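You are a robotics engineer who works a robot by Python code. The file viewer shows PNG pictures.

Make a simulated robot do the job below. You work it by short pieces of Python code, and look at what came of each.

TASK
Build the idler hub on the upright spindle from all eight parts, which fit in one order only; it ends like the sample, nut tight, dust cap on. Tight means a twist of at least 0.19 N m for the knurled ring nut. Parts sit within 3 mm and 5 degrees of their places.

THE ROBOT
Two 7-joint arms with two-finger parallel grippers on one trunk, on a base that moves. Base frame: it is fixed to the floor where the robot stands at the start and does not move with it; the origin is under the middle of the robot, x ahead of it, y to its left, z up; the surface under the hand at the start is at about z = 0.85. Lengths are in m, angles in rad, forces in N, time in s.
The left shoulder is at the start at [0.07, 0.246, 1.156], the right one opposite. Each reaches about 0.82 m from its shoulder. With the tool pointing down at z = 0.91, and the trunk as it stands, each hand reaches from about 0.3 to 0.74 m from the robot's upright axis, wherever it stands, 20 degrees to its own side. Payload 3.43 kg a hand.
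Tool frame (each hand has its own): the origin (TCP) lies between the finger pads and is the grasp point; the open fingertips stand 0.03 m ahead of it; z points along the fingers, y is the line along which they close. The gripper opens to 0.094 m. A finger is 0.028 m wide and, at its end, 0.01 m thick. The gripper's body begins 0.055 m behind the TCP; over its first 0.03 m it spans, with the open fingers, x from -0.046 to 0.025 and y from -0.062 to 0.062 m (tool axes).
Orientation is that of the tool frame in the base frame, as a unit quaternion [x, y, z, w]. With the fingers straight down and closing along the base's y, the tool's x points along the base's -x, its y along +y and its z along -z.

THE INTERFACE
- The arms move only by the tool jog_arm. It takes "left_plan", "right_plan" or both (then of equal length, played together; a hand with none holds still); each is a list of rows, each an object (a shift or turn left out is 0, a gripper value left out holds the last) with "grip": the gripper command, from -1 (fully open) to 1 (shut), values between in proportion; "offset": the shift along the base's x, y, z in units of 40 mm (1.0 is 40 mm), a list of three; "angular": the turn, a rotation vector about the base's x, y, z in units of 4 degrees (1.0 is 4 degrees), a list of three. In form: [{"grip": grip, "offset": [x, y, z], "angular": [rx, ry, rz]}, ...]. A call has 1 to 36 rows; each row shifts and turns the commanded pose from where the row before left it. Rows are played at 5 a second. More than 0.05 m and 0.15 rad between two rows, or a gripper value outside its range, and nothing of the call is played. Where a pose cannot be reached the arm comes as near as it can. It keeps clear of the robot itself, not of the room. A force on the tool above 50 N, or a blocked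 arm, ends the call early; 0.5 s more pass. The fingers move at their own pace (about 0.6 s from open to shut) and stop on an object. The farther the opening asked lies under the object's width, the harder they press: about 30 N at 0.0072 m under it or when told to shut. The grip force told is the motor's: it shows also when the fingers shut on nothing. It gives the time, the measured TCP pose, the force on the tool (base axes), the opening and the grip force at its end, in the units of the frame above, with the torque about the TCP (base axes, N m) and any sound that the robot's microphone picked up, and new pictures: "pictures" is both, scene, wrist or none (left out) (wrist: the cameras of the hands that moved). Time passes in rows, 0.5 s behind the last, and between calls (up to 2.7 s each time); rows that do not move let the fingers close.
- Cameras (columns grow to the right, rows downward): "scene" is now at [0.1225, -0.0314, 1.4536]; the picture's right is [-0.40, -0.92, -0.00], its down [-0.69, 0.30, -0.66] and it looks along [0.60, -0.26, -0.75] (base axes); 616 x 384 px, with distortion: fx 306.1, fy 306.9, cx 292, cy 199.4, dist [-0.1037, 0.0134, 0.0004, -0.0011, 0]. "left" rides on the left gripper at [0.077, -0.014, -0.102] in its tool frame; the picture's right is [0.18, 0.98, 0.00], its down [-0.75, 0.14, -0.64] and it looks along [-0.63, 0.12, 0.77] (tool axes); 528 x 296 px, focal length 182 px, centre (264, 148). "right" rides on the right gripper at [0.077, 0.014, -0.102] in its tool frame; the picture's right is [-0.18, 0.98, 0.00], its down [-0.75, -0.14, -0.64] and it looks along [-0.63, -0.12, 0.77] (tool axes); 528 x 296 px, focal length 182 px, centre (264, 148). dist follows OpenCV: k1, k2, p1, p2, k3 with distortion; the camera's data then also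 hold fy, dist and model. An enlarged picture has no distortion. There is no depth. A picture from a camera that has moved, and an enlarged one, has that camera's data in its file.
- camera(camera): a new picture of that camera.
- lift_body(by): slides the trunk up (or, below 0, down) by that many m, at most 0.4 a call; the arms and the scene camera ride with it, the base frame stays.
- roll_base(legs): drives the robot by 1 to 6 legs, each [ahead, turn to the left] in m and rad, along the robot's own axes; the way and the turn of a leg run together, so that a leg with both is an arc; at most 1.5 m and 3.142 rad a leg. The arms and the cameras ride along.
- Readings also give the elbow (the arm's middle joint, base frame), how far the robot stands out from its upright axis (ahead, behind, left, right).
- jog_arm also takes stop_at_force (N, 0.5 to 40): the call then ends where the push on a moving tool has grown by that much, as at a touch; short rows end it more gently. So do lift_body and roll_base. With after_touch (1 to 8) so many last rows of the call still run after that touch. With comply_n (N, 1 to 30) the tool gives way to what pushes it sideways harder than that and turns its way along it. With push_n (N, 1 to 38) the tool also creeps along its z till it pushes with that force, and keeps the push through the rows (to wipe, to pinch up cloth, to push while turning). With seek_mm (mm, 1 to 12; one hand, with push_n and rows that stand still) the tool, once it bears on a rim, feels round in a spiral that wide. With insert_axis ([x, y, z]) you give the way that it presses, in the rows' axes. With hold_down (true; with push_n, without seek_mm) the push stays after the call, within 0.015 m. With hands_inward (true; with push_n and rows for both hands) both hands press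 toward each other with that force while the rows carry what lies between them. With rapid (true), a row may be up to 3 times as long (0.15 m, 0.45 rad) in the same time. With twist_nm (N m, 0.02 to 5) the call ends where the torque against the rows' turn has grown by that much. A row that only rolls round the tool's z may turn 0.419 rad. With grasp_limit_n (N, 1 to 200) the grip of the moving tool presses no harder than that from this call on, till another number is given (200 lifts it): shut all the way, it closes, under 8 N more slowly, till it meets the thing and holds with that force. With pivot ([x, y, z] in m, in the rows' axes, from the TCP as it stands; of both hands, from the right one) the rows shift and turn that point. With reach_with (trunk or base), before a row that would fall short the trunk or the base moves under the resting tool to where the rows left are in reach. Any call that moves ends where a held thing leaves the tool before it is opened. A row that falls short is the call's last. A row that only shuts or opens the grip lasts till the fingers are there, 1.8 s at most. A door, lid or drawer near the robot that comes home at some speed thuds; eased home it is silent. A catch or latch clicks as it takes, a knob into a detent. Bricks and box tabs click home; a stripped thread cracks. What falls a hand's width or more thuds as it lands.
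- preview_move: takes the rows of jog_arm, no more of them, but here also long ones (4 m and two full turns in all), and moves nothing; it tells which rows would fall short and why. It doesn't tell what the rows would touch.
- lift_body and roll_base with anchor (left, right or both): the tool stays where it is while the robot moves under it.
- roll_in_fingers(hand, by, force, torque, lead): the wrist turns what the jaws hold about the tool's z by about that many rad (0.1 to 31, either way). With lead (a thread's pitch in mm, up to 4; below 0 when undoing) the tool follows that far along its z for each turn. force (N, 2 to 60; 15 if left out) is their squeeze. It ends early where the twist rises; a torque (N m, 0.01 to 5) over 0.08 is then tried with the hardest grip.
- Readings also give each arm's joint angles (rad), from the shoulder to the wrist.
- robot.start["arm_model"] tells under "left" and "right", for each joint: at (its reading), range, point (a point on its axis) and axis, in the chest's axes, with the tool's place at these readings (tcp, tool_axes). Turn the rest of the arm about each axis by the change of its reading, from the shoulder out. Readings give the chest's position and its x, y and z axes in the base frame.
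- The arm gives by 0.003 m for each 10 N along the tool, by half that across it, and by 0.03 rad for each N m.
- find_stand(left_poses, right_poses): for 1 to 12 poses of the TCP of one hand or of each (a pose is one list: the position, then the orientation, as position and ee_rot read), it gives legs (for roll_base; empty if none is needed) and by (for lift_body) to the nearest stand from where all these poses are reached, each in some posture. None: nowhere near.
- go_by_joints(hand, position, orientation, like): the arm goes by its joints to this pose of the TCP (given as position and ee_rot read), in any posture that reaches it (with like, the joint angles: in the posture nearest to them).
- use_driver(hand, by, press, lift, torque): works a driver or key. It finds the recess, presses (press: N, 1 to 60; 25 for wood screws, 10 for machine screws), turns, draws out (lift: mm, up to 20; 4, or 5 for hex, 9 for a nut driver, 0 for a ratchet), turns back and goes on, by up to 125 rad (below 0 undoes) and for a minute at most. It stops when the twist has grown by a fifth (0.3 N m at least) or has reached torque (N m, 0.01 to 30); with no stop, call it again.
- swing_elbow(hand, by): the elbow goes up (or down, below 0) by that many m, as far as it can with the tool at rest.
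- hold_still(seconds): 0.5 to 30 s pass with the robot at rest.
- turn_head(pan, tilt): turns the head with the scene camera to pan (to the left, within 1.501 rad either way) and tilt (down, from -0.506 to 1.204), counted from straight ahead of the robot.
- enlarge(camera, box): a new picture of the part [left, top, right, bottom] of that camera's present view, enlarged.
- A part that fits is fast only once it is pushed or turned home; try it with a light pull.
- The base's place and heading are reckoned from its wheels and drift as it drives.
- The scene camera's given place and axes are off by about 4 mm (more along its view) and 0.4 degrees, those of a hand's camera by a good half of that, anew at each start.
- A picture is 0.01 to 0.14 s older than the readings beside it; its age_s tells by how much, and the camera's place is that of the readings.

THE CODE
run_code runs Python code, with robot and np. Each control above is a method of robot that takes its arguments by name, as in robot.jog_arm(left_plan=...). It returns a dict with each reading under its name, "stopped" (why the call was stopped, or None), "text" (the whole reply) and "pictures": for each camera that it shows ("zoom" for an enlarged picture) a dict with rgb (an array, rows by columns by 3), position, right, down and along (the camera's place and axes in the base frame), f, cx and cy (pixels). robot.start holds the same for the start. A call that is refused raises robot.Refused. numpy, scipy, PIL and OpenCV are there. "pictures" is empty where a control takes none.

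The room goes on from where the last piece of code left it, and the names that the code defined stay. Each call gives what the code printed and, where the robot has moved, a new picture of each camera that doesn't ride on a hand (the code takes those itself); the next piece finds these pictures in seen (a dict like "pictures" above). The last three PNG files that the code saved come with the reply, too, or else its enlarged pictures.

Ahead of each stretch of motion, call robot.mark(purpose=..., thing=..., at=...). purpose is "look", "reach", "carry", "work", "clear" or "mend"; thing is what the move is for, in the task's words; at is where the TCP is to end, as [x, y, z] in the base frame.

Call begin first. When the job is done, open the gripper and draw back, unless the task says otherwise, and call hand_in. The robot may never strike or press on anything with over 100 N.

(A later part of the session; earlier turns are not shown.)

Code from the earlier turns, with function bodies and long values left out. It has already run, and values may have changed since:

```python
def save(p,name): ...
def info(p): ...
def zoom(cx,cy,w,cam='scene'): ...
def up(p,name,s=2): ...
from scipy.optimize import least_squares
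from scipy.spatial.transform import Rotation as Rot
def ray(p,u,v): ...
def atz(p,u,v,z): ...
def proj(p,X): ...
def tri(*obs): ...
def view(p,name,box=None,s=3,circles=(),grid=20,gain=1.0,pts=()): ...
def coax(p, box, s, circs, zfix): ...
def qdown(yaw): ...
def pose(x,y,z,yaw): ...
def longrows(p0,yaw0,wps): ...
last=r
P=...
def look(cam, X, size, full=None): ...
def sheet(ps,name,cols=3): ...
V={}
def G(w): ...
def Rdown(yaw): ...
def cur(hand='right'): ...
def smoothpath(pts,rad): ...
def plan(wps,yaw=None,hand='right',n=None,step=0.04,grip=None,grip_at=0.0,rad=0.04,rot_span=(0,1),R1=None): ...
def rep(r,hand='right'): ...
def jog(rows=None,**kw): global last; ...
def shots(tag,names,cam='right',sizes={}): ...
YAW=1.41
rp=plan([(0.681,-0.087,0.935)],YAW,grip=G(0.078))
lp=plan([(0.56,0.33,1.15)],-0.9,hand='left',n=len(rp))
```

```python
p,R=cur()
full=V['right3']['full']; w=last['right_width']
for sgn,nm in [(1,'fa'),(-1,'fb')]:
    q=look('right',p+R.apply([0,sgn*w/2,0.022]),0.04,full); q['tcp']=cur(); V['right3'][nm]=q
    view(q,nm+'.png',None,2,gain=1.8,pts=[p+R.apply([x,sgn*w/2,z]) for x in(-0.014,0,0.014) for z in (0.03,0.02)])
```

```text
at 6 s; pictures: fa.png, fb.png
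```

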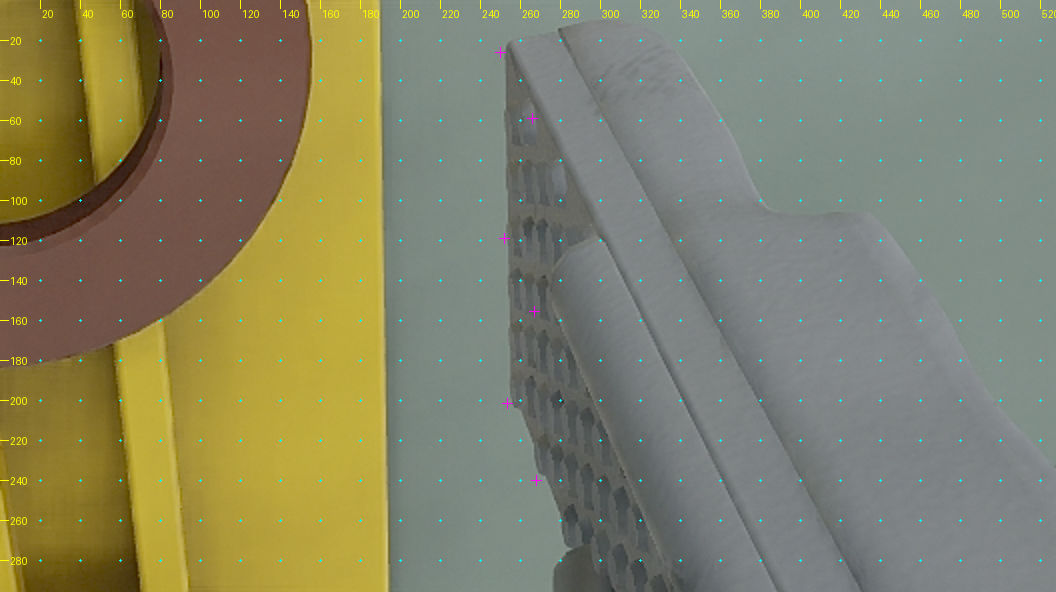

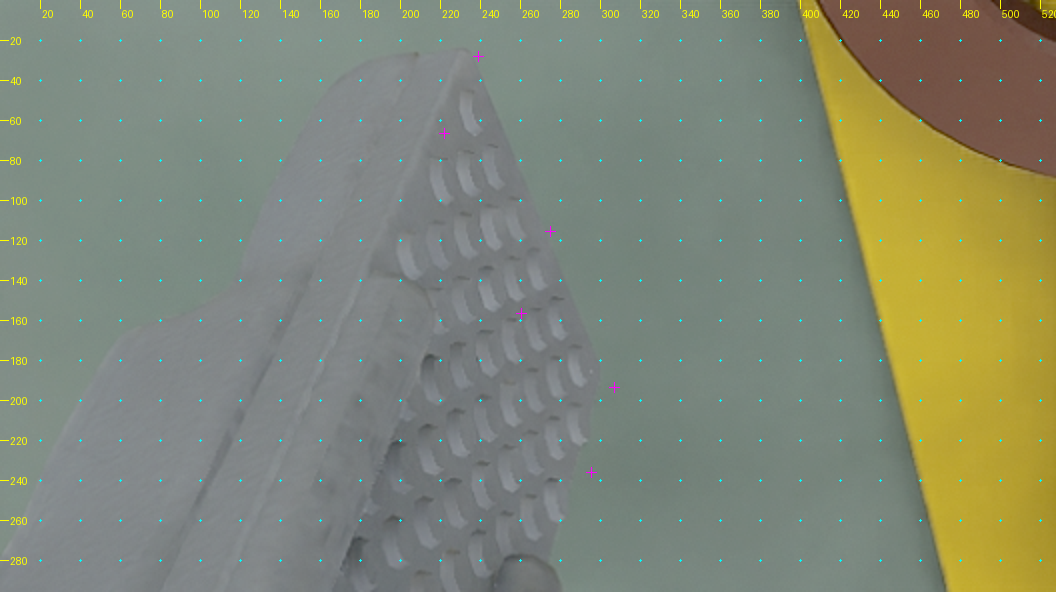

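```python
from scipy.ndimage import map_coordinates, gaussian_filter
def score(p,kind):
    a=gaussian_filter(p['rgb'].astype(float),(0.7,0.7,0)); r,g,b=a[...,0],a[...,1],a[...,2]
    if kind=='blue': return b-r
    if kind=='red': return r-g
    if kind=='brown': return -g
    if kind=='dark': return -(r+g)/2
    if kind=='bright': return (r+g+b)/3
    if kind=='gold': return r-b
def edges(p,c,r,kind,sign=1,w=0.0015,n=72,arc=None,minstep=6):
    # edge points near circle (centre c, radius r); sign=1: score falls going outward
    S=score(p,kind); out=[]
    ts=np.linspace(0,2*np.pi,n,endpoint=False) if arc is None else np.linspace(*arc,n)
    for t in ts:
        rr=np.linspace(r-w,r+w,41); X=np.stack([c[0]+rr*np.cos(t),c[1]+rr*np.sin(t),c[2]+0*rr],-1); q=proj(p,X)
        if q.min()<2 or q[:,0].max()>S.shape[1]-2 or q[:,1].max()>S.shape[0]-2: continue
        s=map_coordinates(S,[q[:,1]-.5,q[:,0]-.5],order=1); g=-sign*np.gradient(gaussian_filter(s,1.5))/np.linalg.norm(q[1]-q[0])
        i=g.argmax()
        if 1<i<39 and g[i]>minstep/3: out.append(q[i])
    return np.array(out)
def fitcirc(p,q,z):
    X=np.array([atz(p,u,v,z)[:2] for u,v in q]); c=X.mean(0)
    r=least_squares(lambda x:(np.linalg.norm(X-x[:2],axis=1)-x[2])*1000,[*c,np.linalg.norm(X-c,axis=1).mean()],loss='cauchy',f_scale=0.15)
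    return np.r_[r.x[:2],z],r.x[2],r.fun
def ring(p,uv,z,r,kind,sign=1,ws=(0.002,0.001),**kw):
    c=atz(p,*uv,z)
    for w in ws:
        q=edges(p,c,r,kind,sign,w,**kw); c,r,res=fitcirc(p,q,z)
    return q,c,r,res
OBS=[]
def add(tag,key,name,uv,z,r,kind,typ='circ',sign=1,ws=(0.002,0.001),**kw):
    p=V[tag][key]; q,c,rr,res=ring(p,uv,z,r,kind,sign,ws,**kw)
    OBS.append(dict(tag=tag,p=p,name=name,q=q,typ=typ)); print(tag,name,np.round(c,4),'dia %.2f'%(rr*2000),len(q),'med %.2f'%np.median(abs(res)))
for tag,key,uv in [('scene1','spindle',(319,129)),('right1','spindle',(297,165)),('right2','sp_top',(272,178))]: add(tag,key,'spindle',uv,0.954,0.0066,'bright',ws=(0.001,0.0006))
for tag,uv in [('scene1',(318,194)),('right1',(265,130)),('right2',(269,132))]: add(tag,'blue','blue',uv,0.870,0.0187,'blue')
for tag,uv in [('scene1',(318,177)),('right1',(253,141)),('left1',(255,148))]: add(tag,'red','red',uv,0.873,0.0185,'red')
for tag,uv in [('scene1',(320,189)),('right1',(258,132)),('left1',(262,128)),('right2',(263,131)),('right3',(273,135))]: add(tag,'seal','seal',uv,0.864,0.0285,'brown','outer',ws=(0.003,0.002))
for tag,uv in [('scene1',(321,177)),('right1',(251,142)),('left1',(254,147)),('right3',(264,140))]: add(tag,'washer','washer',uv,0.863,0.0155,'dark','outer',ws=(0.003,0.002))
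for tag,uv in [('scene1',(302,188)),('right1',(269,151)),('right2',(270,67))]: add(tag,'nut','nut',uv,0.866,0.016,'bright')
for tag,uv in [('scene1',(305,194)),('right2',(265,144))]: add(tag,'cap','cap',uv,0.878,0.018,'gold')
```

```text
scene1 spindle [ 0.4911 -0.2883  0.954 ] dia 13.24 65 med 0.06
right1 spindle [ 0.491  -0.2882  0.954 ] dia 13.12 72 med 0.05
right2 spindle [ 0.4928 -0.2884  0.954 ] dia 13.05 72 med 0.02
scene1 blue [ 0.6661 -0.1765  0.87  ] dia 37.17 72 med 0.04
right1 blue [ 0.6615 -0.1749  0.87  ] dia 36.38 72 med 0.06
right2 blue [ 0.6624 -0.1755  0.87  ] dia 36.37 72 med 0.04
scene1 red [0.7085 0.0621 0.873 ] dia 37.22 72 med 0.05
right1 red [0.701  0.0598 0.873 ] dia 36.25 72 med 0.11
left1 red [0.7044 0.0623 0.873 ] dia 36.49 72 med 0.02
scene1 seal [ 0.6826 -0.0901  0.864 ] dia 59.95 69 med 0.35
right1 seal [ 0.677  -0.0899  0.864 ] dia 59.21 70 med 0.62
left1 seal [ 0.6799 -0.0876  0.864 ] dia 56.69 52 med 0.09
right2 seal [ 0.6778 -0.0905  0.864 ] dia 59.20 72 med 0.50
right3 seal [ 0.6788 -0.0866  0.864 ] dia 57.36 72 med 0.24
scene1 washer [ 0.6973 -0.0118  0.863 ] dia 34.15 72 med 0.27
right1 washer [ 0.6907 -0.0127  0.863 ] dia 34.31 72 med 0.38
left1 washer [ 0.6941 -0.0104  0.863 ] dia 31.92 72 med 0.02
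right3 washer [ 0.6925 -0.0096  0.863 ] dia 33.75 72 med 0.33
scene1 nut [ 0.5869 -0.4937  0.866 ] dia 33.00 72 med 0.17
right1 nut [ 0.5865 -0.4908  0.866 ] dia 33.08 72 med 0.16
right2 nut [ 0.5883 -0.49    0.866 ] dia 32.30 56 med 0.11
scene1 cap [ 0.627  -0.3126  0.878 ] dia 36.26 61 med 0.06
right2 cap [ 0.6263 -0.3122  0.878 ] dia 35.46 72 med 0.02
at 6 s; pictures: none, as the robot has not moved
```

```python
def Rcam(p): 
    M=np.stack([p['right'],p['down'],p['along']],1); U,_,Vt=np.linalg.svd(M); return U@Vt
def corr(p,e,ev=None):
    M=Rcam(p); q=dict(p); q['position']=np.array(p['position'])+M@e[:3]; M=M@Rot.from_rotvec(e[3:]).as_matrix()
    if ev is not None: q['position']=q['position']+ev[:3]; M=Rot.from_rotvec(ev[3:]).as_matrix()@M
    q['right'],q['down'],q['along']=M.T; return q
def atzv(p,q,z):
    d=p['along'][None]+np.outer((q[:,0]-p['cx'])/p['f'],p['right'])+np.outer((q[:,1]-p['cy'])/p['f'],p['down'])
    return p['position'][None]+d*((z-p['position'][2])/d[:,2])[:,None]
FT=[(V['right3']['fa'],+1,0.0782,(252.5,21),(255.5,202)),(V['right3']['fb'],-1,0.0782,(233,23),(301,188))]
CAMS=['scene','right','left']
def bundle(usef=True,skip=('nut',),verbose=True):
    obs=[o for o in OBS if o['name'] not in skip]
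    names=sorted({o['name'] for o in obs}); tags=sorted({o['tag'] for o in obs})
    x0=np.zeros(18+6*len(tags)+5*len(names)+2); b=18+6*len(tags)
    for i,n in enumerate(names): x0[b+5*i:b+5*i+5]=[*P[n.split('_')[0]],0.018,0.004]
    def res(x):
        out=[]
        for o in obs:
            ci=[o['tag'].startswith(c) for c in CAMS].index(True); ti=tags.index(o['tag']); k=b+5*names.index(o['name'])
            p=corr(o['p'],x[6*ci:6*ci+6],x[18+6*ti:24+6*ti]); cx,cy,z,r,h=x[k:k+5]
            d=lambda zz:np.linalg.norm(atzv(p,o['q'],zz)[:,:2]-[cx,cy],axis=1)
            dd=d(z) if o['typ']=='circ' else np.min([d(z-h*f) for f in(0,.5,1)],0)
            rng=np.linalg.norm(p['position']-[cx,cy,z])
            e=(dd-r)/(0.0001+0.0003*rng); out.append(np.sign(e)*np.sqrt(np.log1p(e*e)))
        for ci,(st,sr) in enumerate([(0.004,0.007),(0.002,0.004),(0.002,0.004)]): out+= [x[6*ci:6*ci+3]/st,x[6*ci+3:6*ci+6]/sr]
        for ti in range(len(tags)): out+=[x[18+6*ti:21+6*ti]/0.0003,x[21+6*ti:24+6*ti]/0.001]
        for i in range(len(names)): out.append([(x[b+5*i+4]-0.004)/0.003])
        out.append([x[-2]/0.0003,(x[-1]-0.0003)/0.0004])
        if usef:
            for p,sg,w,a,bb in FT:
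                pc=corr(p,x[6:12]); t,R=p['tcp']
                for xs,uv in[(1,a),(-1,bb)]:
                    out.append((proj(pc,t+R.apply([xs*(0.014+x[-2]),sg*(w/2+x[-1]),0.03]))[0]-uv)/2.5)
        return np.concatenate(out)
    r=least_squares(res,x0,x_scale=0.001); x=r.x; sd=np.sqrt(np.diag(np.linalg.inv(r.jac.T@r.jac)))
    E={c:x[6*i:6*i+6] for i,c in enumerate(CAMS)}
    if verbose:
        print('cost',r.cost,'finger',x[-2:]*1000)
        for i,c in enumerate(CAMS): print(c,np.round(E[c]*1000,1),'+-',np.round(sd[6*i:6*i+6]*1000,1))
        for i,t in enumerate(tags): print(' ',t,np.round(x[18+6*i:24+6*i]*1000,1))
        for i,n in enumerate(names): print(n,np.round(x[b+5*i:b+5*i+3],4),'dia %.2f h %.1f'%(x[b+5*i+3]*2000,x[b+5*i+4]*1000),'+-',np.round(sd[b+5*i:b+5*i+3]*1000,1))
    return E,{n:x[b+5*i:b+5*i+5] for i,n in enumerate(names)}
bundle(False); E,B=bundle(True)
```

```text
cost 90.08150914591177 finger [0.  0.3]
scene [-3.2  2.   6.2 -2.9 -1.  -7. ] +- [1.3 1.3 1.3 1.9 2.4 2. ]
right [ 0.   0.5  0.3 -0.7  3.9  1.2] +- [0.9 1.  1.2 1.2 1.6 1.9]
left [ 2.4  0.2 -1.6  2.   0.3 -2.9] +- [1.2 1.4 1.3 3.1 2.8 2.2]
  left1 [-0.   0.   0.  -0.1  0.1  0.2]
  right1 [ 0.  -0.3 -0.2 -0.   0.4  0.6]
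  right2 [-0.2  0.5  0.3  1.  -0.3 -0.4]
  right3 [ 0.1 -0.3 -0.1 -0.5 -0.2 -0.1]
  scene1 [ 0.   0.  -0.  -0.   0.1  0.1]
blue [ 0.6632 -0.1718  0.8691] dia 36.64 h 4.0 +- [0.9 0.8 1.5]
cap [ 0.6285 -0.3088  0.8729] dia 36.07 h 4.0 +- [0.9 0.8 1.6]
red [0.7024 0.0641 0.873 ] dia 36.58 h 4.0 +- [1.  0.9 1.5]
seal [ 0.6784 -0.0863  0.8659] dia 56.06 h 4.9 +- [0.9 0.8 1.5]
spindle [ 0.4929 -0.2849  0.9498] dia 13.28 h 4.0 +- [0.7 0.6 1.6]
washer [ 0.6922 -0.0089  0.8643] dia 31.73 h 3.1 +- [1.  0.9 1.5]
cost 92.4814478142823 finger [0.03675608 0.31205245]
scene [-3.1  2.5  6.4 -2.4 -1.4 -7.3] +- [1.3 1.2 0.9 1.8 2.1 1.5]
right [-0.4  0.3  0.8 -1.1  4.3  0.6] +- [0.3 0.3 0.8 1.1 1.3 1.4]
left [ 2.5  0.1 -1.2  1.7  0.7 -3.3] +- [1.2 1.1 0.9 2.9 2.6 1.9]
  left1 [-0.   0.1  0.  -0.1  0.1  0.2]
  right1 [ 0.1 -0.3 -0.2  0.2  0.2  0.5]
  right2 [-0.2  0.5  0.3  1.  -0.3 -0.6]
  right3 [ 0.1 -0.2 -0.1 -0.6 -0.1 -0.1]
  scene1 [ 0.   0.  -0.  -0.1  0.1  0.1]
blue [ 0.6636 -0.1718  0.8684] dia 36.67 h 4.0 +- [0.4 0.5 0.9]
cap [ 0.629  -0.3089  0.8722] dia 36.11 h 4.0 +- [0.5 0.4 1. ]
red [0.7026 0.0643 0.8723] dia 36.61 h 4.0 +- [0.5 0.7 1. ]
seal [ 0.6787 -0.0862  0.8652] dia 56.09 h 4.9 +- [0.4 0.6 0.9]
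spindle [ 0.4932 -0.2851  0.949 ] dia 13.29 h 4.0 +- [0.4 0.3 1. ]
washer [ 0.6925 -0.0087  0.8636] dia 31.75 h 3.2 +- [0.5 0.7 0.9]
at 6 s; pictures: none, as the robot has not moved
```

```python
for n in B: P[n]=B[n][:3].copy()
T=[0.6787,-0.0862,0.8872]
robot.mark(purpose='reach',thing='seal',at=T)
jog(plan([T],YAW,step=0.02));
```

```text
t 7.7 stop: None | pos [0.6788, -0.0858, 0.8876] yaw 1.409 zaxis [-0.0024  0.0059] | F [-0.2, -0.5, 0.5] T [0.0, 0.03, 0.01] w 0.0782 gf 0.0
    right joints allow a turn about the tool's z of : [0.698, -2.967]
at 8 s; pictures: scene
```

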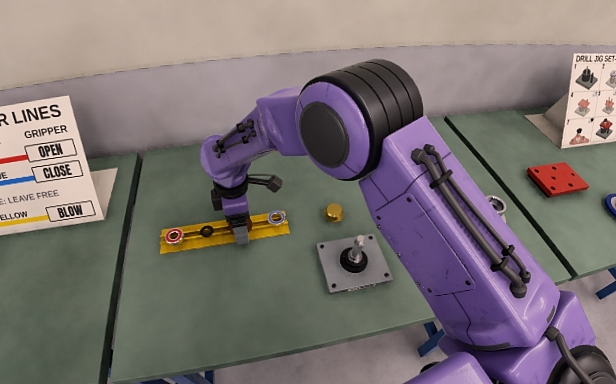

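```python
shots('right4',['seal','washer'],sizes={'seal':0.07})
jog([{'grip':1}],grasp_limit_n=20)
shots('right4g',['seal'],sizes={'seal':0.07});
```

```text
['seal', 'washer', 'full']
t 8.9 stop: None | pos [0.6788, -0.0862, 0.8873] yaw 1.409 zaxis [-0.0024  0.0059] | F [-0.6, -0.3, 1.1] T [0.02, 0.03, -0.01] w 0.0551 gf 17.7
    left_mean force : [0.03, -0.09, -0.15]
    right_mean force : [-0.04, -0.14, -0.16]
    right joints allow a turn about the tool's z of : [0.698, -2.967]
['seal', 'full']
at 9 s; pictures: scene, right4.png, right4g.png
```

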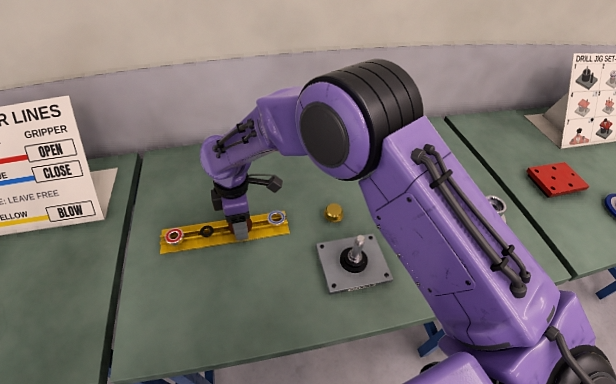

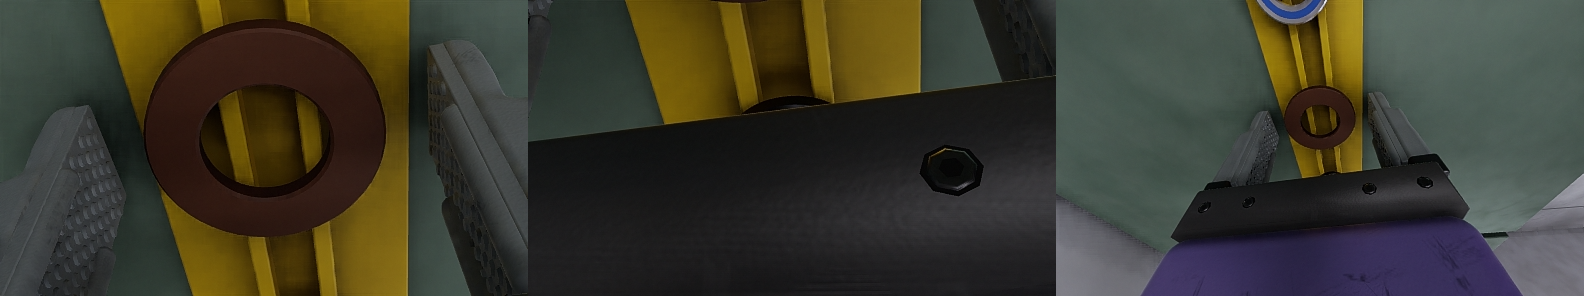

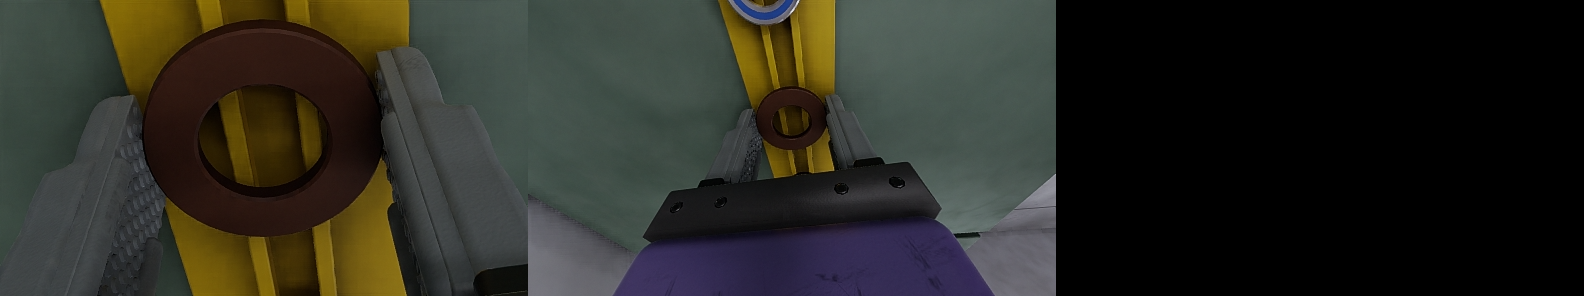

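```python
S=P['spindle'][:2].copy()
p,_=cur()
rows=plan([p+[0,0,0.06],[S[0]+0.04,S[1]+0.04,1.01],[S[0],S[1],1.005],[S[0],S[1],0.988]],YAW,rad=0.04)
print(len(rows),robot.preview_move(right_plan=rows)['text'])
robot.mark(purpose='carry',thing='seal',at=[float(S[0]),float(S[1]),0.902])
jog(rows); print(last['right_joint angles'],last['right_elbow'])
shots('right5',['spindle'],sizes={'spindle':0.12})
V['right5']['sp_top']=look('right',P['spindle'],0.07,V['right5']['full'])
view(corr(V['right5']['sp_top'],E['right']),'a.png',None,2,circles=[(*P['spindle'],0.0066)],gain=1.3)
```

```text
11 every row is in reach
t 11.7 stop: None | pos [0.4938, -0.2853, 0.9869] yaw 1.411 zaxis [ 0.0013 -0.0015] | F [0.0, -0.6, 0.1] T [-0.02, 0.0, 0.0] w 0.0551 gf 17.8
    right joints allow a turn about the tool's z of : [1.92, -2.967]
[2.929, 0.11, -0.091, 2.3, 0.033, -0.723, -1.213] [0.273, -0.281, 1.4303]
['spindle', 'full']
at 12 s; pictures: scene, right5.png, a.png
```

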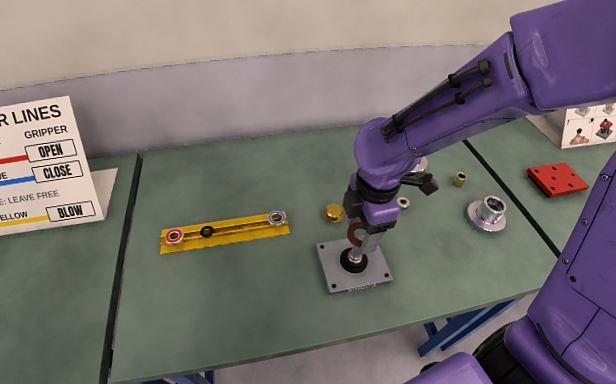

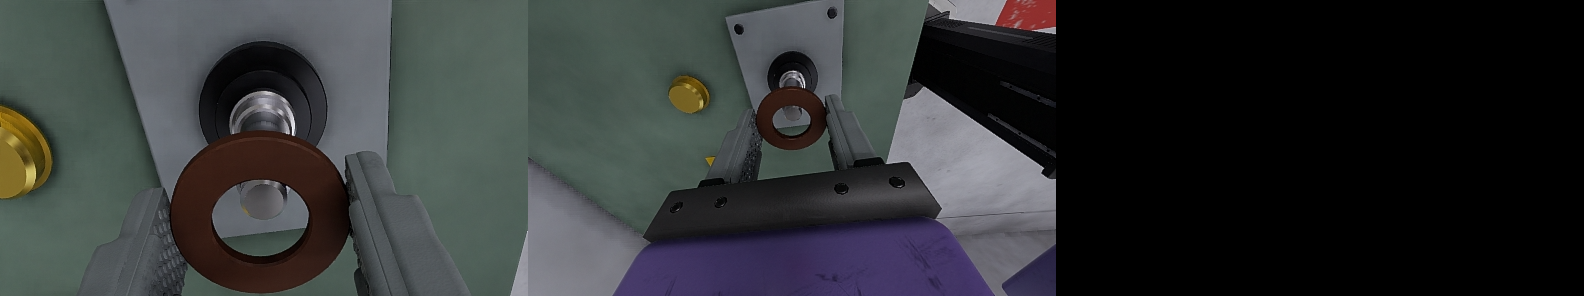

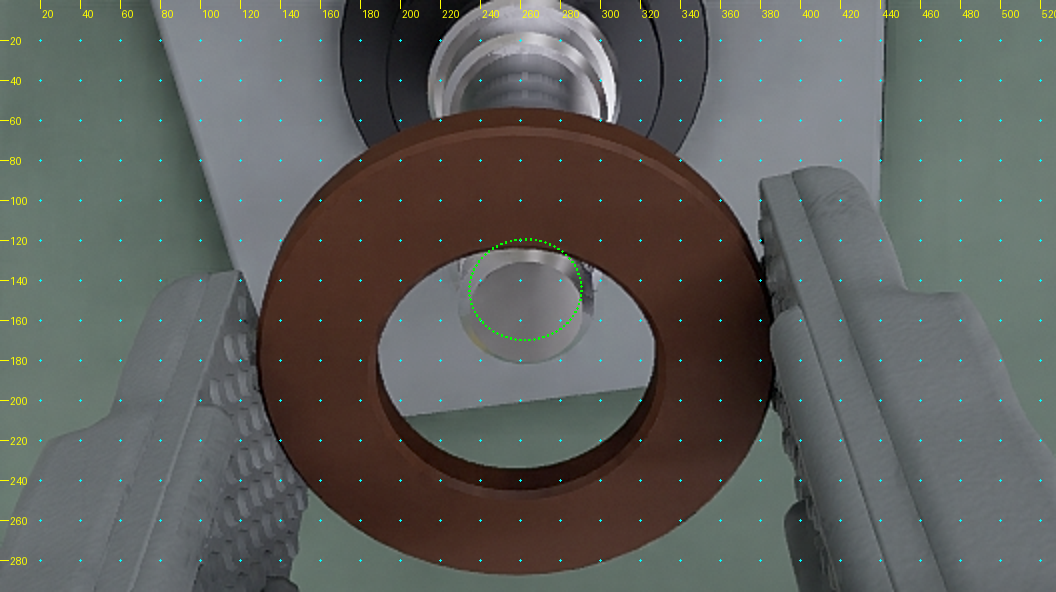

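```python
print(info(V['right5']['full']),info(V['right5']['sp_top']))
full=robot.camera(camera='right'); print(full['text']); full=full['pictures']['right']; print(info(full))
V['right6']={'full':full,'sp_top':look('right',P['spindle'],0.07,full),'spindle':look('right',P['spindle']-[0,0,0.07],0.075,full)}
z0=P['spindle'][2]
SC=lambda S,z0:[(S[0],S[1],z0+dz,d/2000) for dz,d in [(0,13.2),(-0.0146,20),(-0.059,25),(-0.068,30),(-0.074,44),(-0.081,60)]]
view(corr(V['right6']['sp_top'],E['right']),'a.png',None,2,circles=SC(S,z0),gain=1.3)
view(corr(V['right6']['spindle'],E['right']),'b.png',None,2,circles=SC(S,z0),gain=1.6)
q=look('scene',P['spindle']-[0,0,0.03],0.12); V['scene6']={'spindle':q}; print(info(q),info(V['scene1']['spindle']))
view(corr(q,E['scene']),'c.png',None,2,circles=SC(S,z0),gain=1.6)
print(info(V['right2']['full']),info(V['right2']['sp_top']))
```

```text
{'position': array([ 0.468 , -0.3574,  1.0892]), 'right': array([-9.406e-01,  3.395e-01, -4.000e-04]), 'down': array([0.2603, 0.722 , 0.641 ]), 'along': array([ 0.2179,  0.6028, -0.7676]), 'f': 181.5, 'cx': 264.0, 'cy': 148.0, 'age_s': 0.052, 'cam': 'right', 'tcp': (array([ 0.4938, -0.2853,  0.9869]), Rotation.from_matrix(array([[-0.15937323, -0.98721755,  0.00129726],
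                            [-0.98721755,  0.15937123, -0.00152348],
                            [ 0.00129726, -0.00152348, -0.999998  ]])))} {'position': array([ 0.468 , -0.3574,  1.0892]), 'right': array([-9.406e-01,  3.395e-01, -4.000e-04]), 'down': array([0.2603, 0.722 , 0.641 ]), 'along': array([ 0.2179,  0.6028, -0.7676]), 'f': 662.9, 'cx': 260.0, 'cy': 279.5, 'age_s': 0.052}
taken
{'position': array([ 0.468 , -0.3574,  1.0892]), 'right': array([-9.406e-01,  3.395e-01, -4.000e-04]), 'down': array([0.2603, 0.722 , 0.641 ]), 'along': array([ 0.2179,  0.6028, -0.7676]), 'f': 181.5, 'cx': 264.0, 'cy': 148.0, 'age_s': 0.052}
{'position': array([ 0.2381, -0.0319,  1.4535]), 'right': array([-3.971e-01, -9.178e-01,  1.000e-04]), 'down': array([-0.6923,  0.2995, -0.6565]), 'along': array([ 0.6025, -0.2608, -0.7543]), 'f': 1943.1, 'cx': -105.4, 'cy': -117.9, 'age_s': 0.046} {'position': array([ 0.2405, -0.0322,  1.4533]), 'right': array([-3.971e-01, -9.178e-01,  6.000e-04]), 'down': array([-0.6934,  0.2996, -0.6553]), 'along': array([ 0.6013, -0.2606, -0.7553]), 'f': 1661.0, 'cx': -58.8, 'cy': -86.2, 'age_s': 0.05}
{'position': array([ 0.4866, -0.3634,  1.217 ]), 'right': array([-0.5332,  0.846 ,  0.0016]), 'down': array([0.6485, 0.4075, 0.643 ]), 'along': array([ 0.5433,  0.3438, -0.7659]), 'f': 181.5, 'cx': 264.0, 'cy': 148.0, 'age_s': 0.055, 'cam': 'right', 'tcp': (array([ 0.5523, -0.3197,  1.1173]), Rotation.from_matrix(array([[-0.73227849, -0.68100436,  0.00112919],
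                            [-0.68100036,  0.73227849,  0.00259214],
                            [-0.00259214,  0.00112919, -0.999996  ]])))} {'position': array([ 0.4866, -0.3634,  1.217 ]), 'right': array([-0.5332,  0.846 ,  0.0016]), 'down': array([0.6485, 0.4075, 0.643 ]), 'along': array([ 0.5433,  0.3438, -0.7659]), 'f': 1202.6, 'cx': -39.7, 'cy': 880.0, 'age_s': 0.055}
at 12 s; pictures: a.png, b.png, c.png
```

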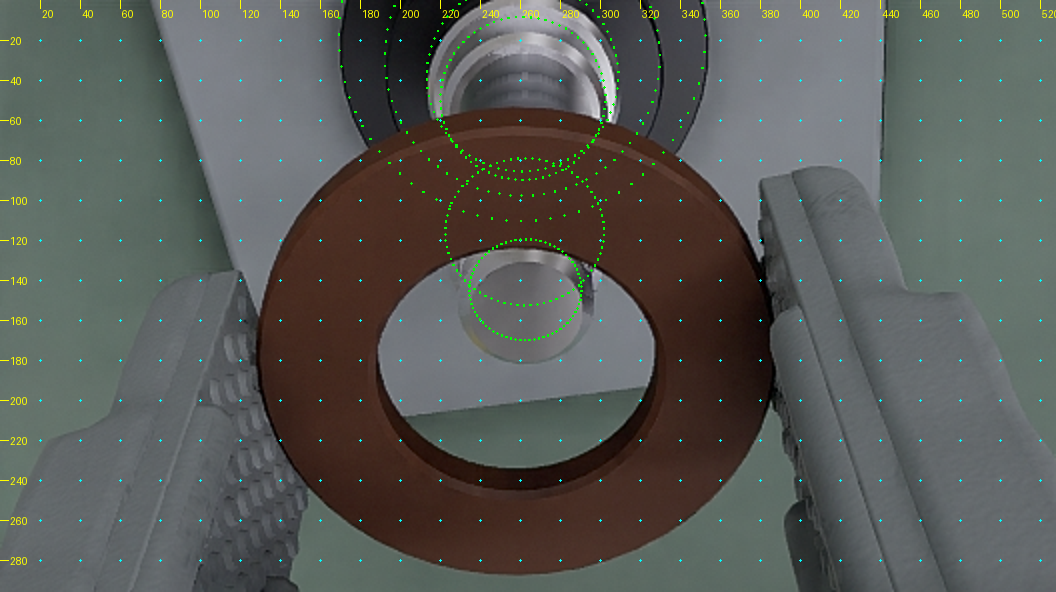

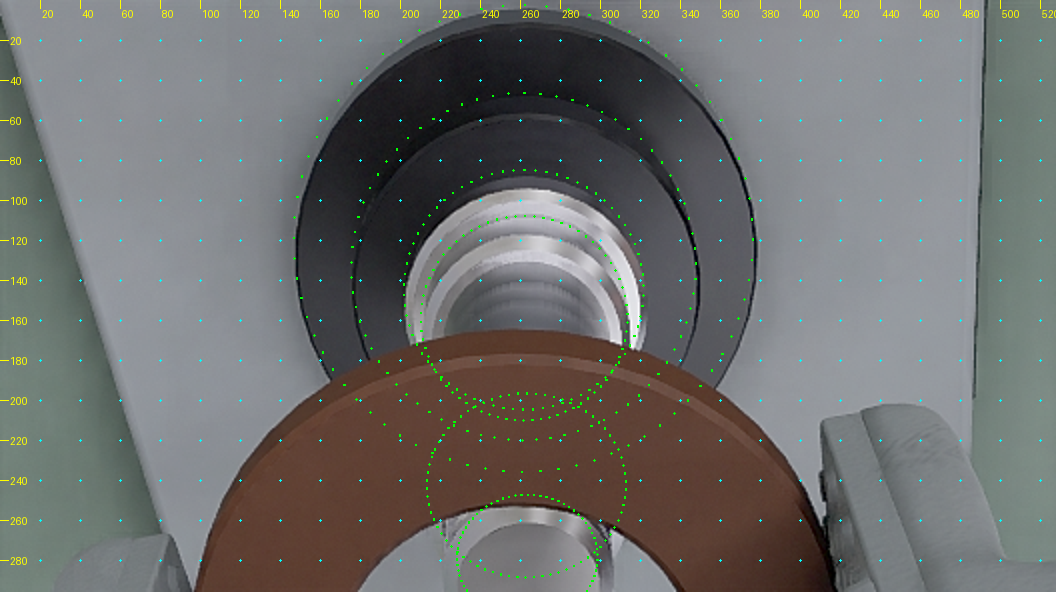

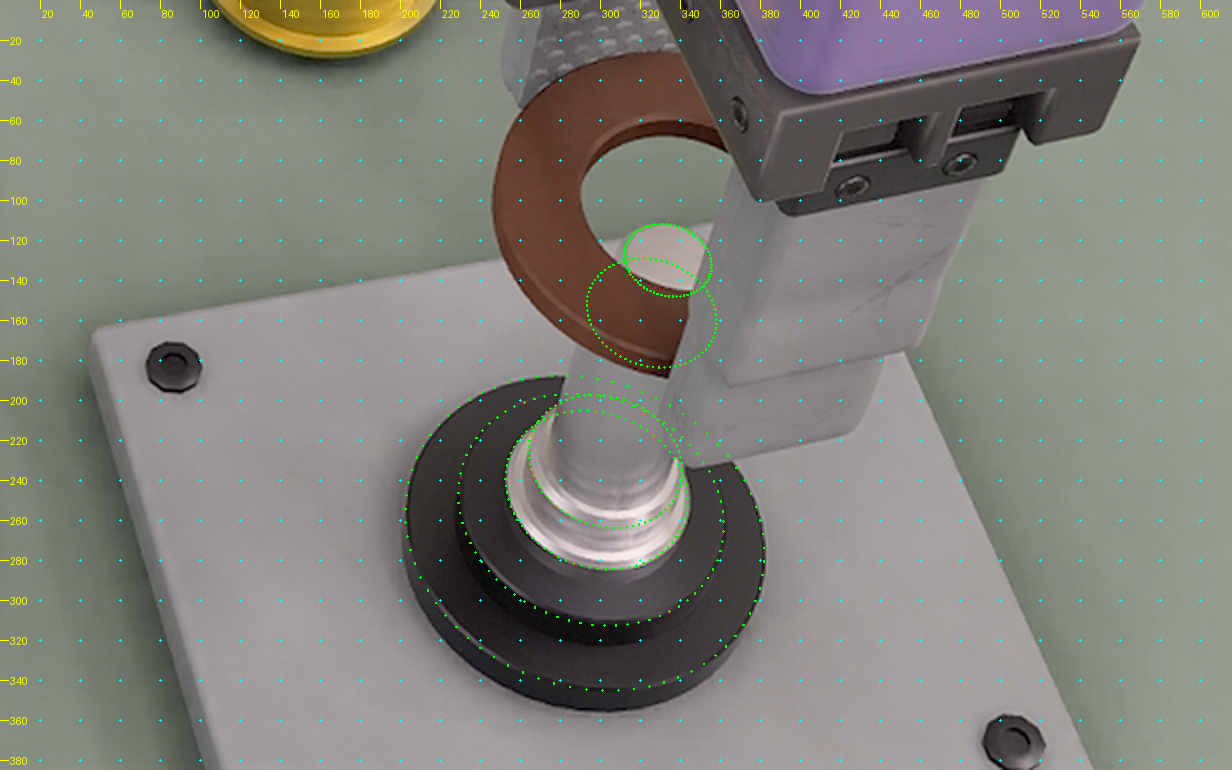

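```python
def fitcyl(p,q,r=None,h=0.0,z=None,inner=False):
    # fit centre (and z if r is given, r if z is given)
    z0=z if z is not None else p['position'][2]-0.13
    c=atzv(p,q,z0)[:,:2].mean(0)
    def res(x):
        zz=z if z is not None else x[2]; rr=r if r is not None else x[2]
        ds=[np.linalg.norm(atzv(p,q,zz-h*f)[:,:2]-x[:2],axis=1) for f in(0,.5,1)]
        return ((np.max(ds,0) if inner else np.min(ds,0))-rr)*1000
    s=least_squares(res,[*c,z0 if z is None else 0.02],loss='cauchy',f_scale=0.15,x_scale=0.001)
    return np.array([s.x[0],s.x[1],z if z is not None else s.x[2]]),(r if r is not None else s.x[2]),float(np.median(abs(s.fun)))
def meas(p,c,r,kind,sign=1,h=0.0,ws=(0.003,0.0015,0.0008),free='z',inner=False,**kw):
    c=np.array(c,float)
    for w in ws:
        q=edges(p,c-[0,0,h/2],r,kind,sign,w+h*0.3,**kw)
        c,r,m=fitcyl(p,q,r=r if free!='r' else None,h=h,z=None if (free=='z' and w==ws[-1]) else c[2],inner=inner)
    return c,r,m
def totool(X): 
    p,R=cur(); return R.inv().apply(np.array(X)-p)
pc=corr(V['right6']['sp_top'],E['right'])
def score(p,kind):
    a=gaussian_filter(p['rgb'].astype(float),(0.7,0.7,0)); r,g,b=a[...,0],a[...,1],a[...,2]
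    return {'blue':b-r,'red':r-g,'brown':-g,'dark':-(r+g)/2,'bright':(r+g+b)/3,'gold':r-b,'hue':200*(r-g)/(r+g+20)}[kind]
p,R=cur()
c,r,m=meas(pc,p+R.apply([0,0,0.022]),0.028,'hue',h=0.0045); print('seal',c,totool(c),m)
q=np.array([(470,310),(525,262),(581,310),(526,362),(484,278),(566,278),(568,345),(484,345)])/2
print('top',fitcyl(pc,q,z=0.949),fitcyl(pc,q,r=0.0066))
pb=corr(V['right6']['spindle'],E['right'])
q=np.array([(296,250),(330,135),(410,54),(526,22),(640,52),(722,135),(757,250),(740,335),(315,340)])/2
print('col1',fitcyl(pb,q,z=0.868),fitcyl(pb,q,r=0.030))
q=np.array([(354,285),(380,192),(440,137),(526,113),(610,135),(675,195),(699,285),(692,335),(360,330)])/2
print('col2',fitcyl(pb,q,z=0.875),fitcyl(pb,q,r=0.022))
ps=corr(V['scene6']['spindle'],E['scene'])
q=np.array([(660,51),(590,65),(530,103),(498,160),(492,205),(510,272),(560,332),(620,366),(665,378)])/2
print('seal in scene',fitcyl(ps,q,z=c[2],h=0.0045))
pf=corr(look('right',P['cap'],0.07,full),E['right']); print('cap',meas(pf,P['cap']+[0,0.003,0],0.018,'gold',free='r'),P['cap'])
pg=corr(V['right4']['seal'],E['right']); print('seal on rack',meas(pg,P['seal'],0.028,'brown',h=0.0045),P['seal'])
```

```text
seal [ 0.49471887 -0.28392402  0.96549307] [-0.0015326  -0.00065523  0.02140598] 0.06555646232296597
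top (array([ 0.49414476, -0.28224548,  0.949     ]), np.float64(0.0066701534537187985), 0.054645481241903396) (array([ 0.49387371, -0.28303722,  0.950483  ]), 0.0066, 0.054708230843657654)
col1 (array([ 0.49343722, -0.28315109,  0.868     ]), np.float64(0.030074149845619562), 0.02919288095124678) (array([ 0.49337599, -0.28333506,  0.86855492]), 0.03, 0.02879045904522967)
col2 (array([ 0.49361623, -0.28262333,  0.875     ]), np.float64(0.02220671516587298), 0.03520682117118604) (array([ 0.46114591, -0.37755947,  1.08875922]), 0.022, 1.5428630595337722e-11)
seal in scene (array([ 0.49225543, -0.28411886,  0.96549307]), np.float64(0.028108305769132952), 0.06195446221184467)
cap (array([ 0.63064992, -0.30707668,  0.87215754]), np.float64(0.0181847614606779), 0.028767683295221474) [ 0.62896817 -0.3088995   0.87215754]
seal on rack (array([ 0.67797156, -0.08692923,  0.86646136]), 0.028, 0.03936684670887043) [ 0.6787176 -0.0862265  0.8652388]
at 12 s; pictures: 111_zoom.png
```

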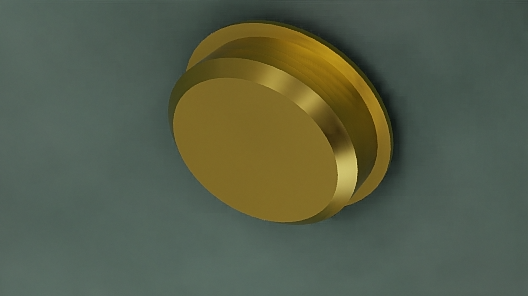

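```python
q=np.array([(257,350),(285,235),(370,146),(520,106),(660,138),(745,225),(775,350),(740,470),(650,550),(520,576),(390,550),(295,470)])/2
c1=fitcyl(pc,q,r=0.028,h=0.004); print(c1,totool(c1[0]))
q=np.array([(377,350),(420,282),(520,248),(615,280),(656,350),(620,430),(520,468),(420,432)])/2
c2=fitcyl(pc,q,z=c1[0][2],h=0.004,inner=True); print(c2,totool(c2[0]))
view(pc,'a.png',None,2,circles=[(*c1[0],0.028),(*(c1[0]-[0,0,0.004]),0.028),(*c2[0],c2[1]),(*(c2[0]-[0,0,0.004]),c2[1])],gain=1.6,grid=0)
pg=corr(V['right4g']['seal'],E['right']); cg=meas(pg,P['seal'],0.028,'brown',h=0.004); t,Rg=pg['tcp']; print(cg,Rg.inv().apply(cg[0]-t))
view(pg,'b.png',None,2,circles=[(*cg[0],0.028),(*(cg[0]-[0,0,0.004]),0.028)],gain=1.6,grid=0)
for tag in ['right2','right3','right4','right4g','right5']:
    f=V[tag]['full']; t,Rg=f['tcp']; print(tag,np.round(Rg.inv().apply(f['position']-t),4),np.round(Rg.inv().apply(f['along']),4))
```

```text
(array([ 0.49417491, -0.28494359,  0.96730676]), 0.028, 0.05443085578867718) [-0.00043702 -0.00028346  0.01959315]
(array([ 0.49404878, -0.28509202,  0.96730676]), np.float64(0.015038928609078999), 0.03448073618081242) [-0.00027039 -0.00018261  0.01959321]
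(array([ 0.67830126, -0.0872545 ,  0.86675963]), 0.028, 0.06783120081672173) [0.00123202 0.00025561 0.02053495]
right2 [ 0.0776  0.0129 -0.0999] [-0.63   -0.1191  0.7674]
right3 [ 0.0765  0.0145 -0.1011] [-0.6307 -0.1192  0.7668]
right4 [ 0.0772  0.0145 -0.1023] [-0.6288 -0.1175  0.7685]
right4g [ 0.0772  0.0145 -0.1023] [-0.6286 -0.1172  0.7688]
right5 [ 0.0754  0.0138 -0.1022] [-0.6308 -0.1179  0.767 ]
at 12 s; pictures: a.png, b.png
```

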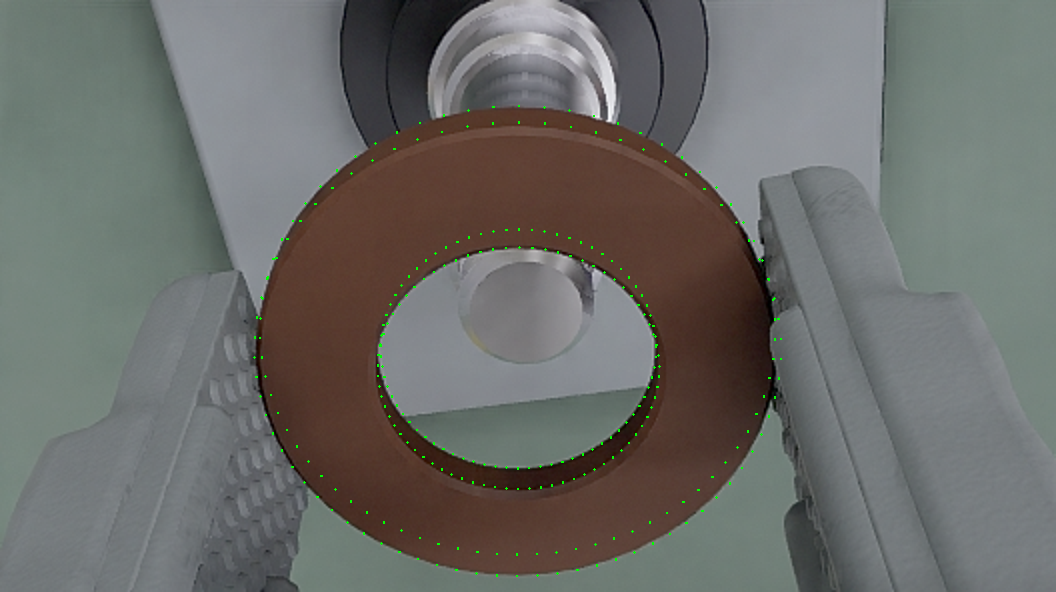

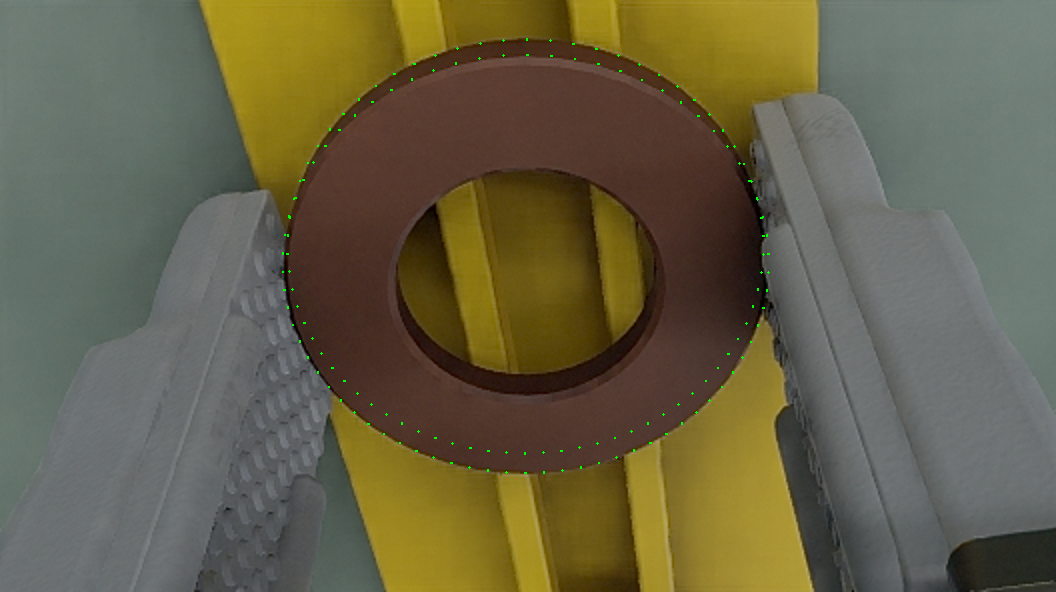

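```python
fs=[V[t]['full'] for t in ['right2','right3','right4','right5']]
RCT=Rot.from_matrix([f['tcp'][1].inv().as_matrix()@Rcam(f) for f in fs]).mean(); PCT=np.array([0.0767,0.0143,-0.1018])
print(RCT.as_matrix().T)
def tcp_of(p):
    R=Rot.from_matrix(Rcam(p))*RCT.inv(); return np.array(p['position'])-R.apply(PCT),R
_cur0=cur
def cur(hand='right'):
    if hand!='right': return np.array(last[hand+'_position']),Rot.from_quat(last[hand+'_ee_rot'])
    return tcp_of(robot.camera(camera='right')['pictures']['right'])
for t in V:
    if t.startswith('right'):
        for k,v in V[t].items():
            if v is not None: v['tcp']=tcp_of(v)
def addq(tag,p,name,q,typ='circ'): OBS.append(dict(tag=tag,p=p,name=name,q=np.array(q,float),typ=typ))
addq('right6',V['right6']['sp_top'],'spindle',np.array([(470,310),(525,262),(581,310),(526,362),(484,278),(566,278),(568,345),(484,345)]*4)/2)
V['right6']['cap']=look('right',P['cap'],0.07,full)
add('right6','cap','cap',(254,148),0.873,0.018,'gold')
add('right4','seal','seal',(265,131),0.864,0.0285,'brown','outer',ws=(0.003,0.002))
E,B=bundle(True); print(cur()[0])
```

```text
[[-1.84897633e-01  9.82757773e-01 -1.58483414e-04]
 [-7.54172265e-01 -1.41994580e-01 -6.41140963e-01]
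 [-6.30108769e-01 -1.18425923e-01  7.67423117e-01]]
right6 cap [ 0.6308 -0.3085  0.873 ] dia 36.41 55 med 0.01
right4 seal [ 0.6785 -0.0862  0.864 ] dia 57.52 72 med 0.12
cost 123.78952078132767 finger [0.19251629 0.83827159]
scene [-2.6  0.6  6.3 -3.4 -0.2 -6.3] +- [1.2 1.1 0.8 1.7 2.  1.4]
right [ 0.3  0.3 -0.9 -1.3  2.1  1.2] +- [0.2 0.3 0.7 1.  1.  1.1]
left [ 1.4  0.5 -2.6  2.6 -1.2 -2. ] +- [1.1 1.1 0.9 2.9 2.5 1.8]
  left1 [-0.   0.   0.1 -0.2  0.1  0. ]
  right1 [ 0.3  0.  -0.1  0.6  0.3  0.1]
  right2 [-0.1  0.9  0.5  1.2 -0.2 -1.1]
  right3 [-0.1 -0.5  0.5 -0.2  0.1 -0.3]
  right4 [ 0.4  0.2 -0.1  0.2 -0.4 -0.2]
  right6 [-0.4 -0.7 -0.7 -0.7  0.6  1.9]
  scene1 [ 0.   0.  -0.  -0.   0.1  0.1]
blue [ 0.6623 -0.1728  0.8713] dia 36.51 h 4.0 +- [0.3 0.4 0.7]
cap [ 0.6275 -0.3093  0.8753] dia 35.96 h 4.0 +- [0.4 0.3 0.8]
red [0.7019 0.0624 0.875 ] dia 36.47 h 4.0 +- [0.4 0.6 0.7]
seal [ 0.6777 -0.0876  0.8681] dia 55.87 h 4.9 +- [0.3 0.4 0.7]
spindle [ 0.4923 -0.2853  0.9521] dia 13.19 h 4.0 +- [0.3 0.3 0.8]
washer [ 0.6916 -0.0104  0.8664] dia 31.64 h 3.1 +- [0.4 0.5 0.7]
[ 0.49441459 -0.28400705  0.98738466]
at 12 s; pictures: 112_zoom.png
```

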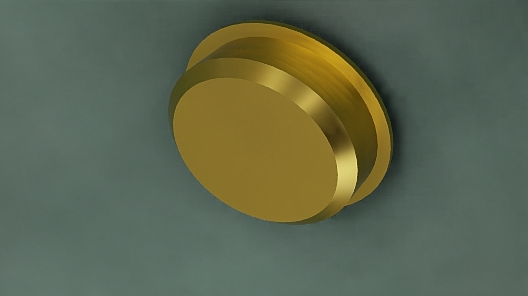

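```python
for n in B: P[n]=B[n][:3].copy()
jog(plan([[0.4938,-0.2835,0.918]],YAW,step=0.02)); print(cur()[0])
def both(X,size=0.075,circles=(),gain=1.5,grid=20,ssize=None):
    a=corr(look('right',X,size),E['right']); b=corr(look('scene',X,ssize or size*1.2),E['scene'])
    view(a,'a.png',None,2,circles=circles,gain=gain,grid=grid); view(b,'b.png',None,2,circles=circles,gain=gain,grid=grid); return a,b
a,b=both([0.4935,-0.2844,0.905],0.10)
```

```text
t 13.3 stop: None | pos [0.4936, -0.2842, 0.9169] yaw 1.411 zaxis [ 0.0013 -0.0015] | F [0.2, -0.1, -0.6] T [0.0, -0.02, -0.02] w 0.0551 gf 17.6
    right joints allow a turn about the tool's z of : [2.269, -2.793]
[ 0.49210683 -0.28583437  0.91807117]
at 13 s; pictures: scene, a.png, b.png
```

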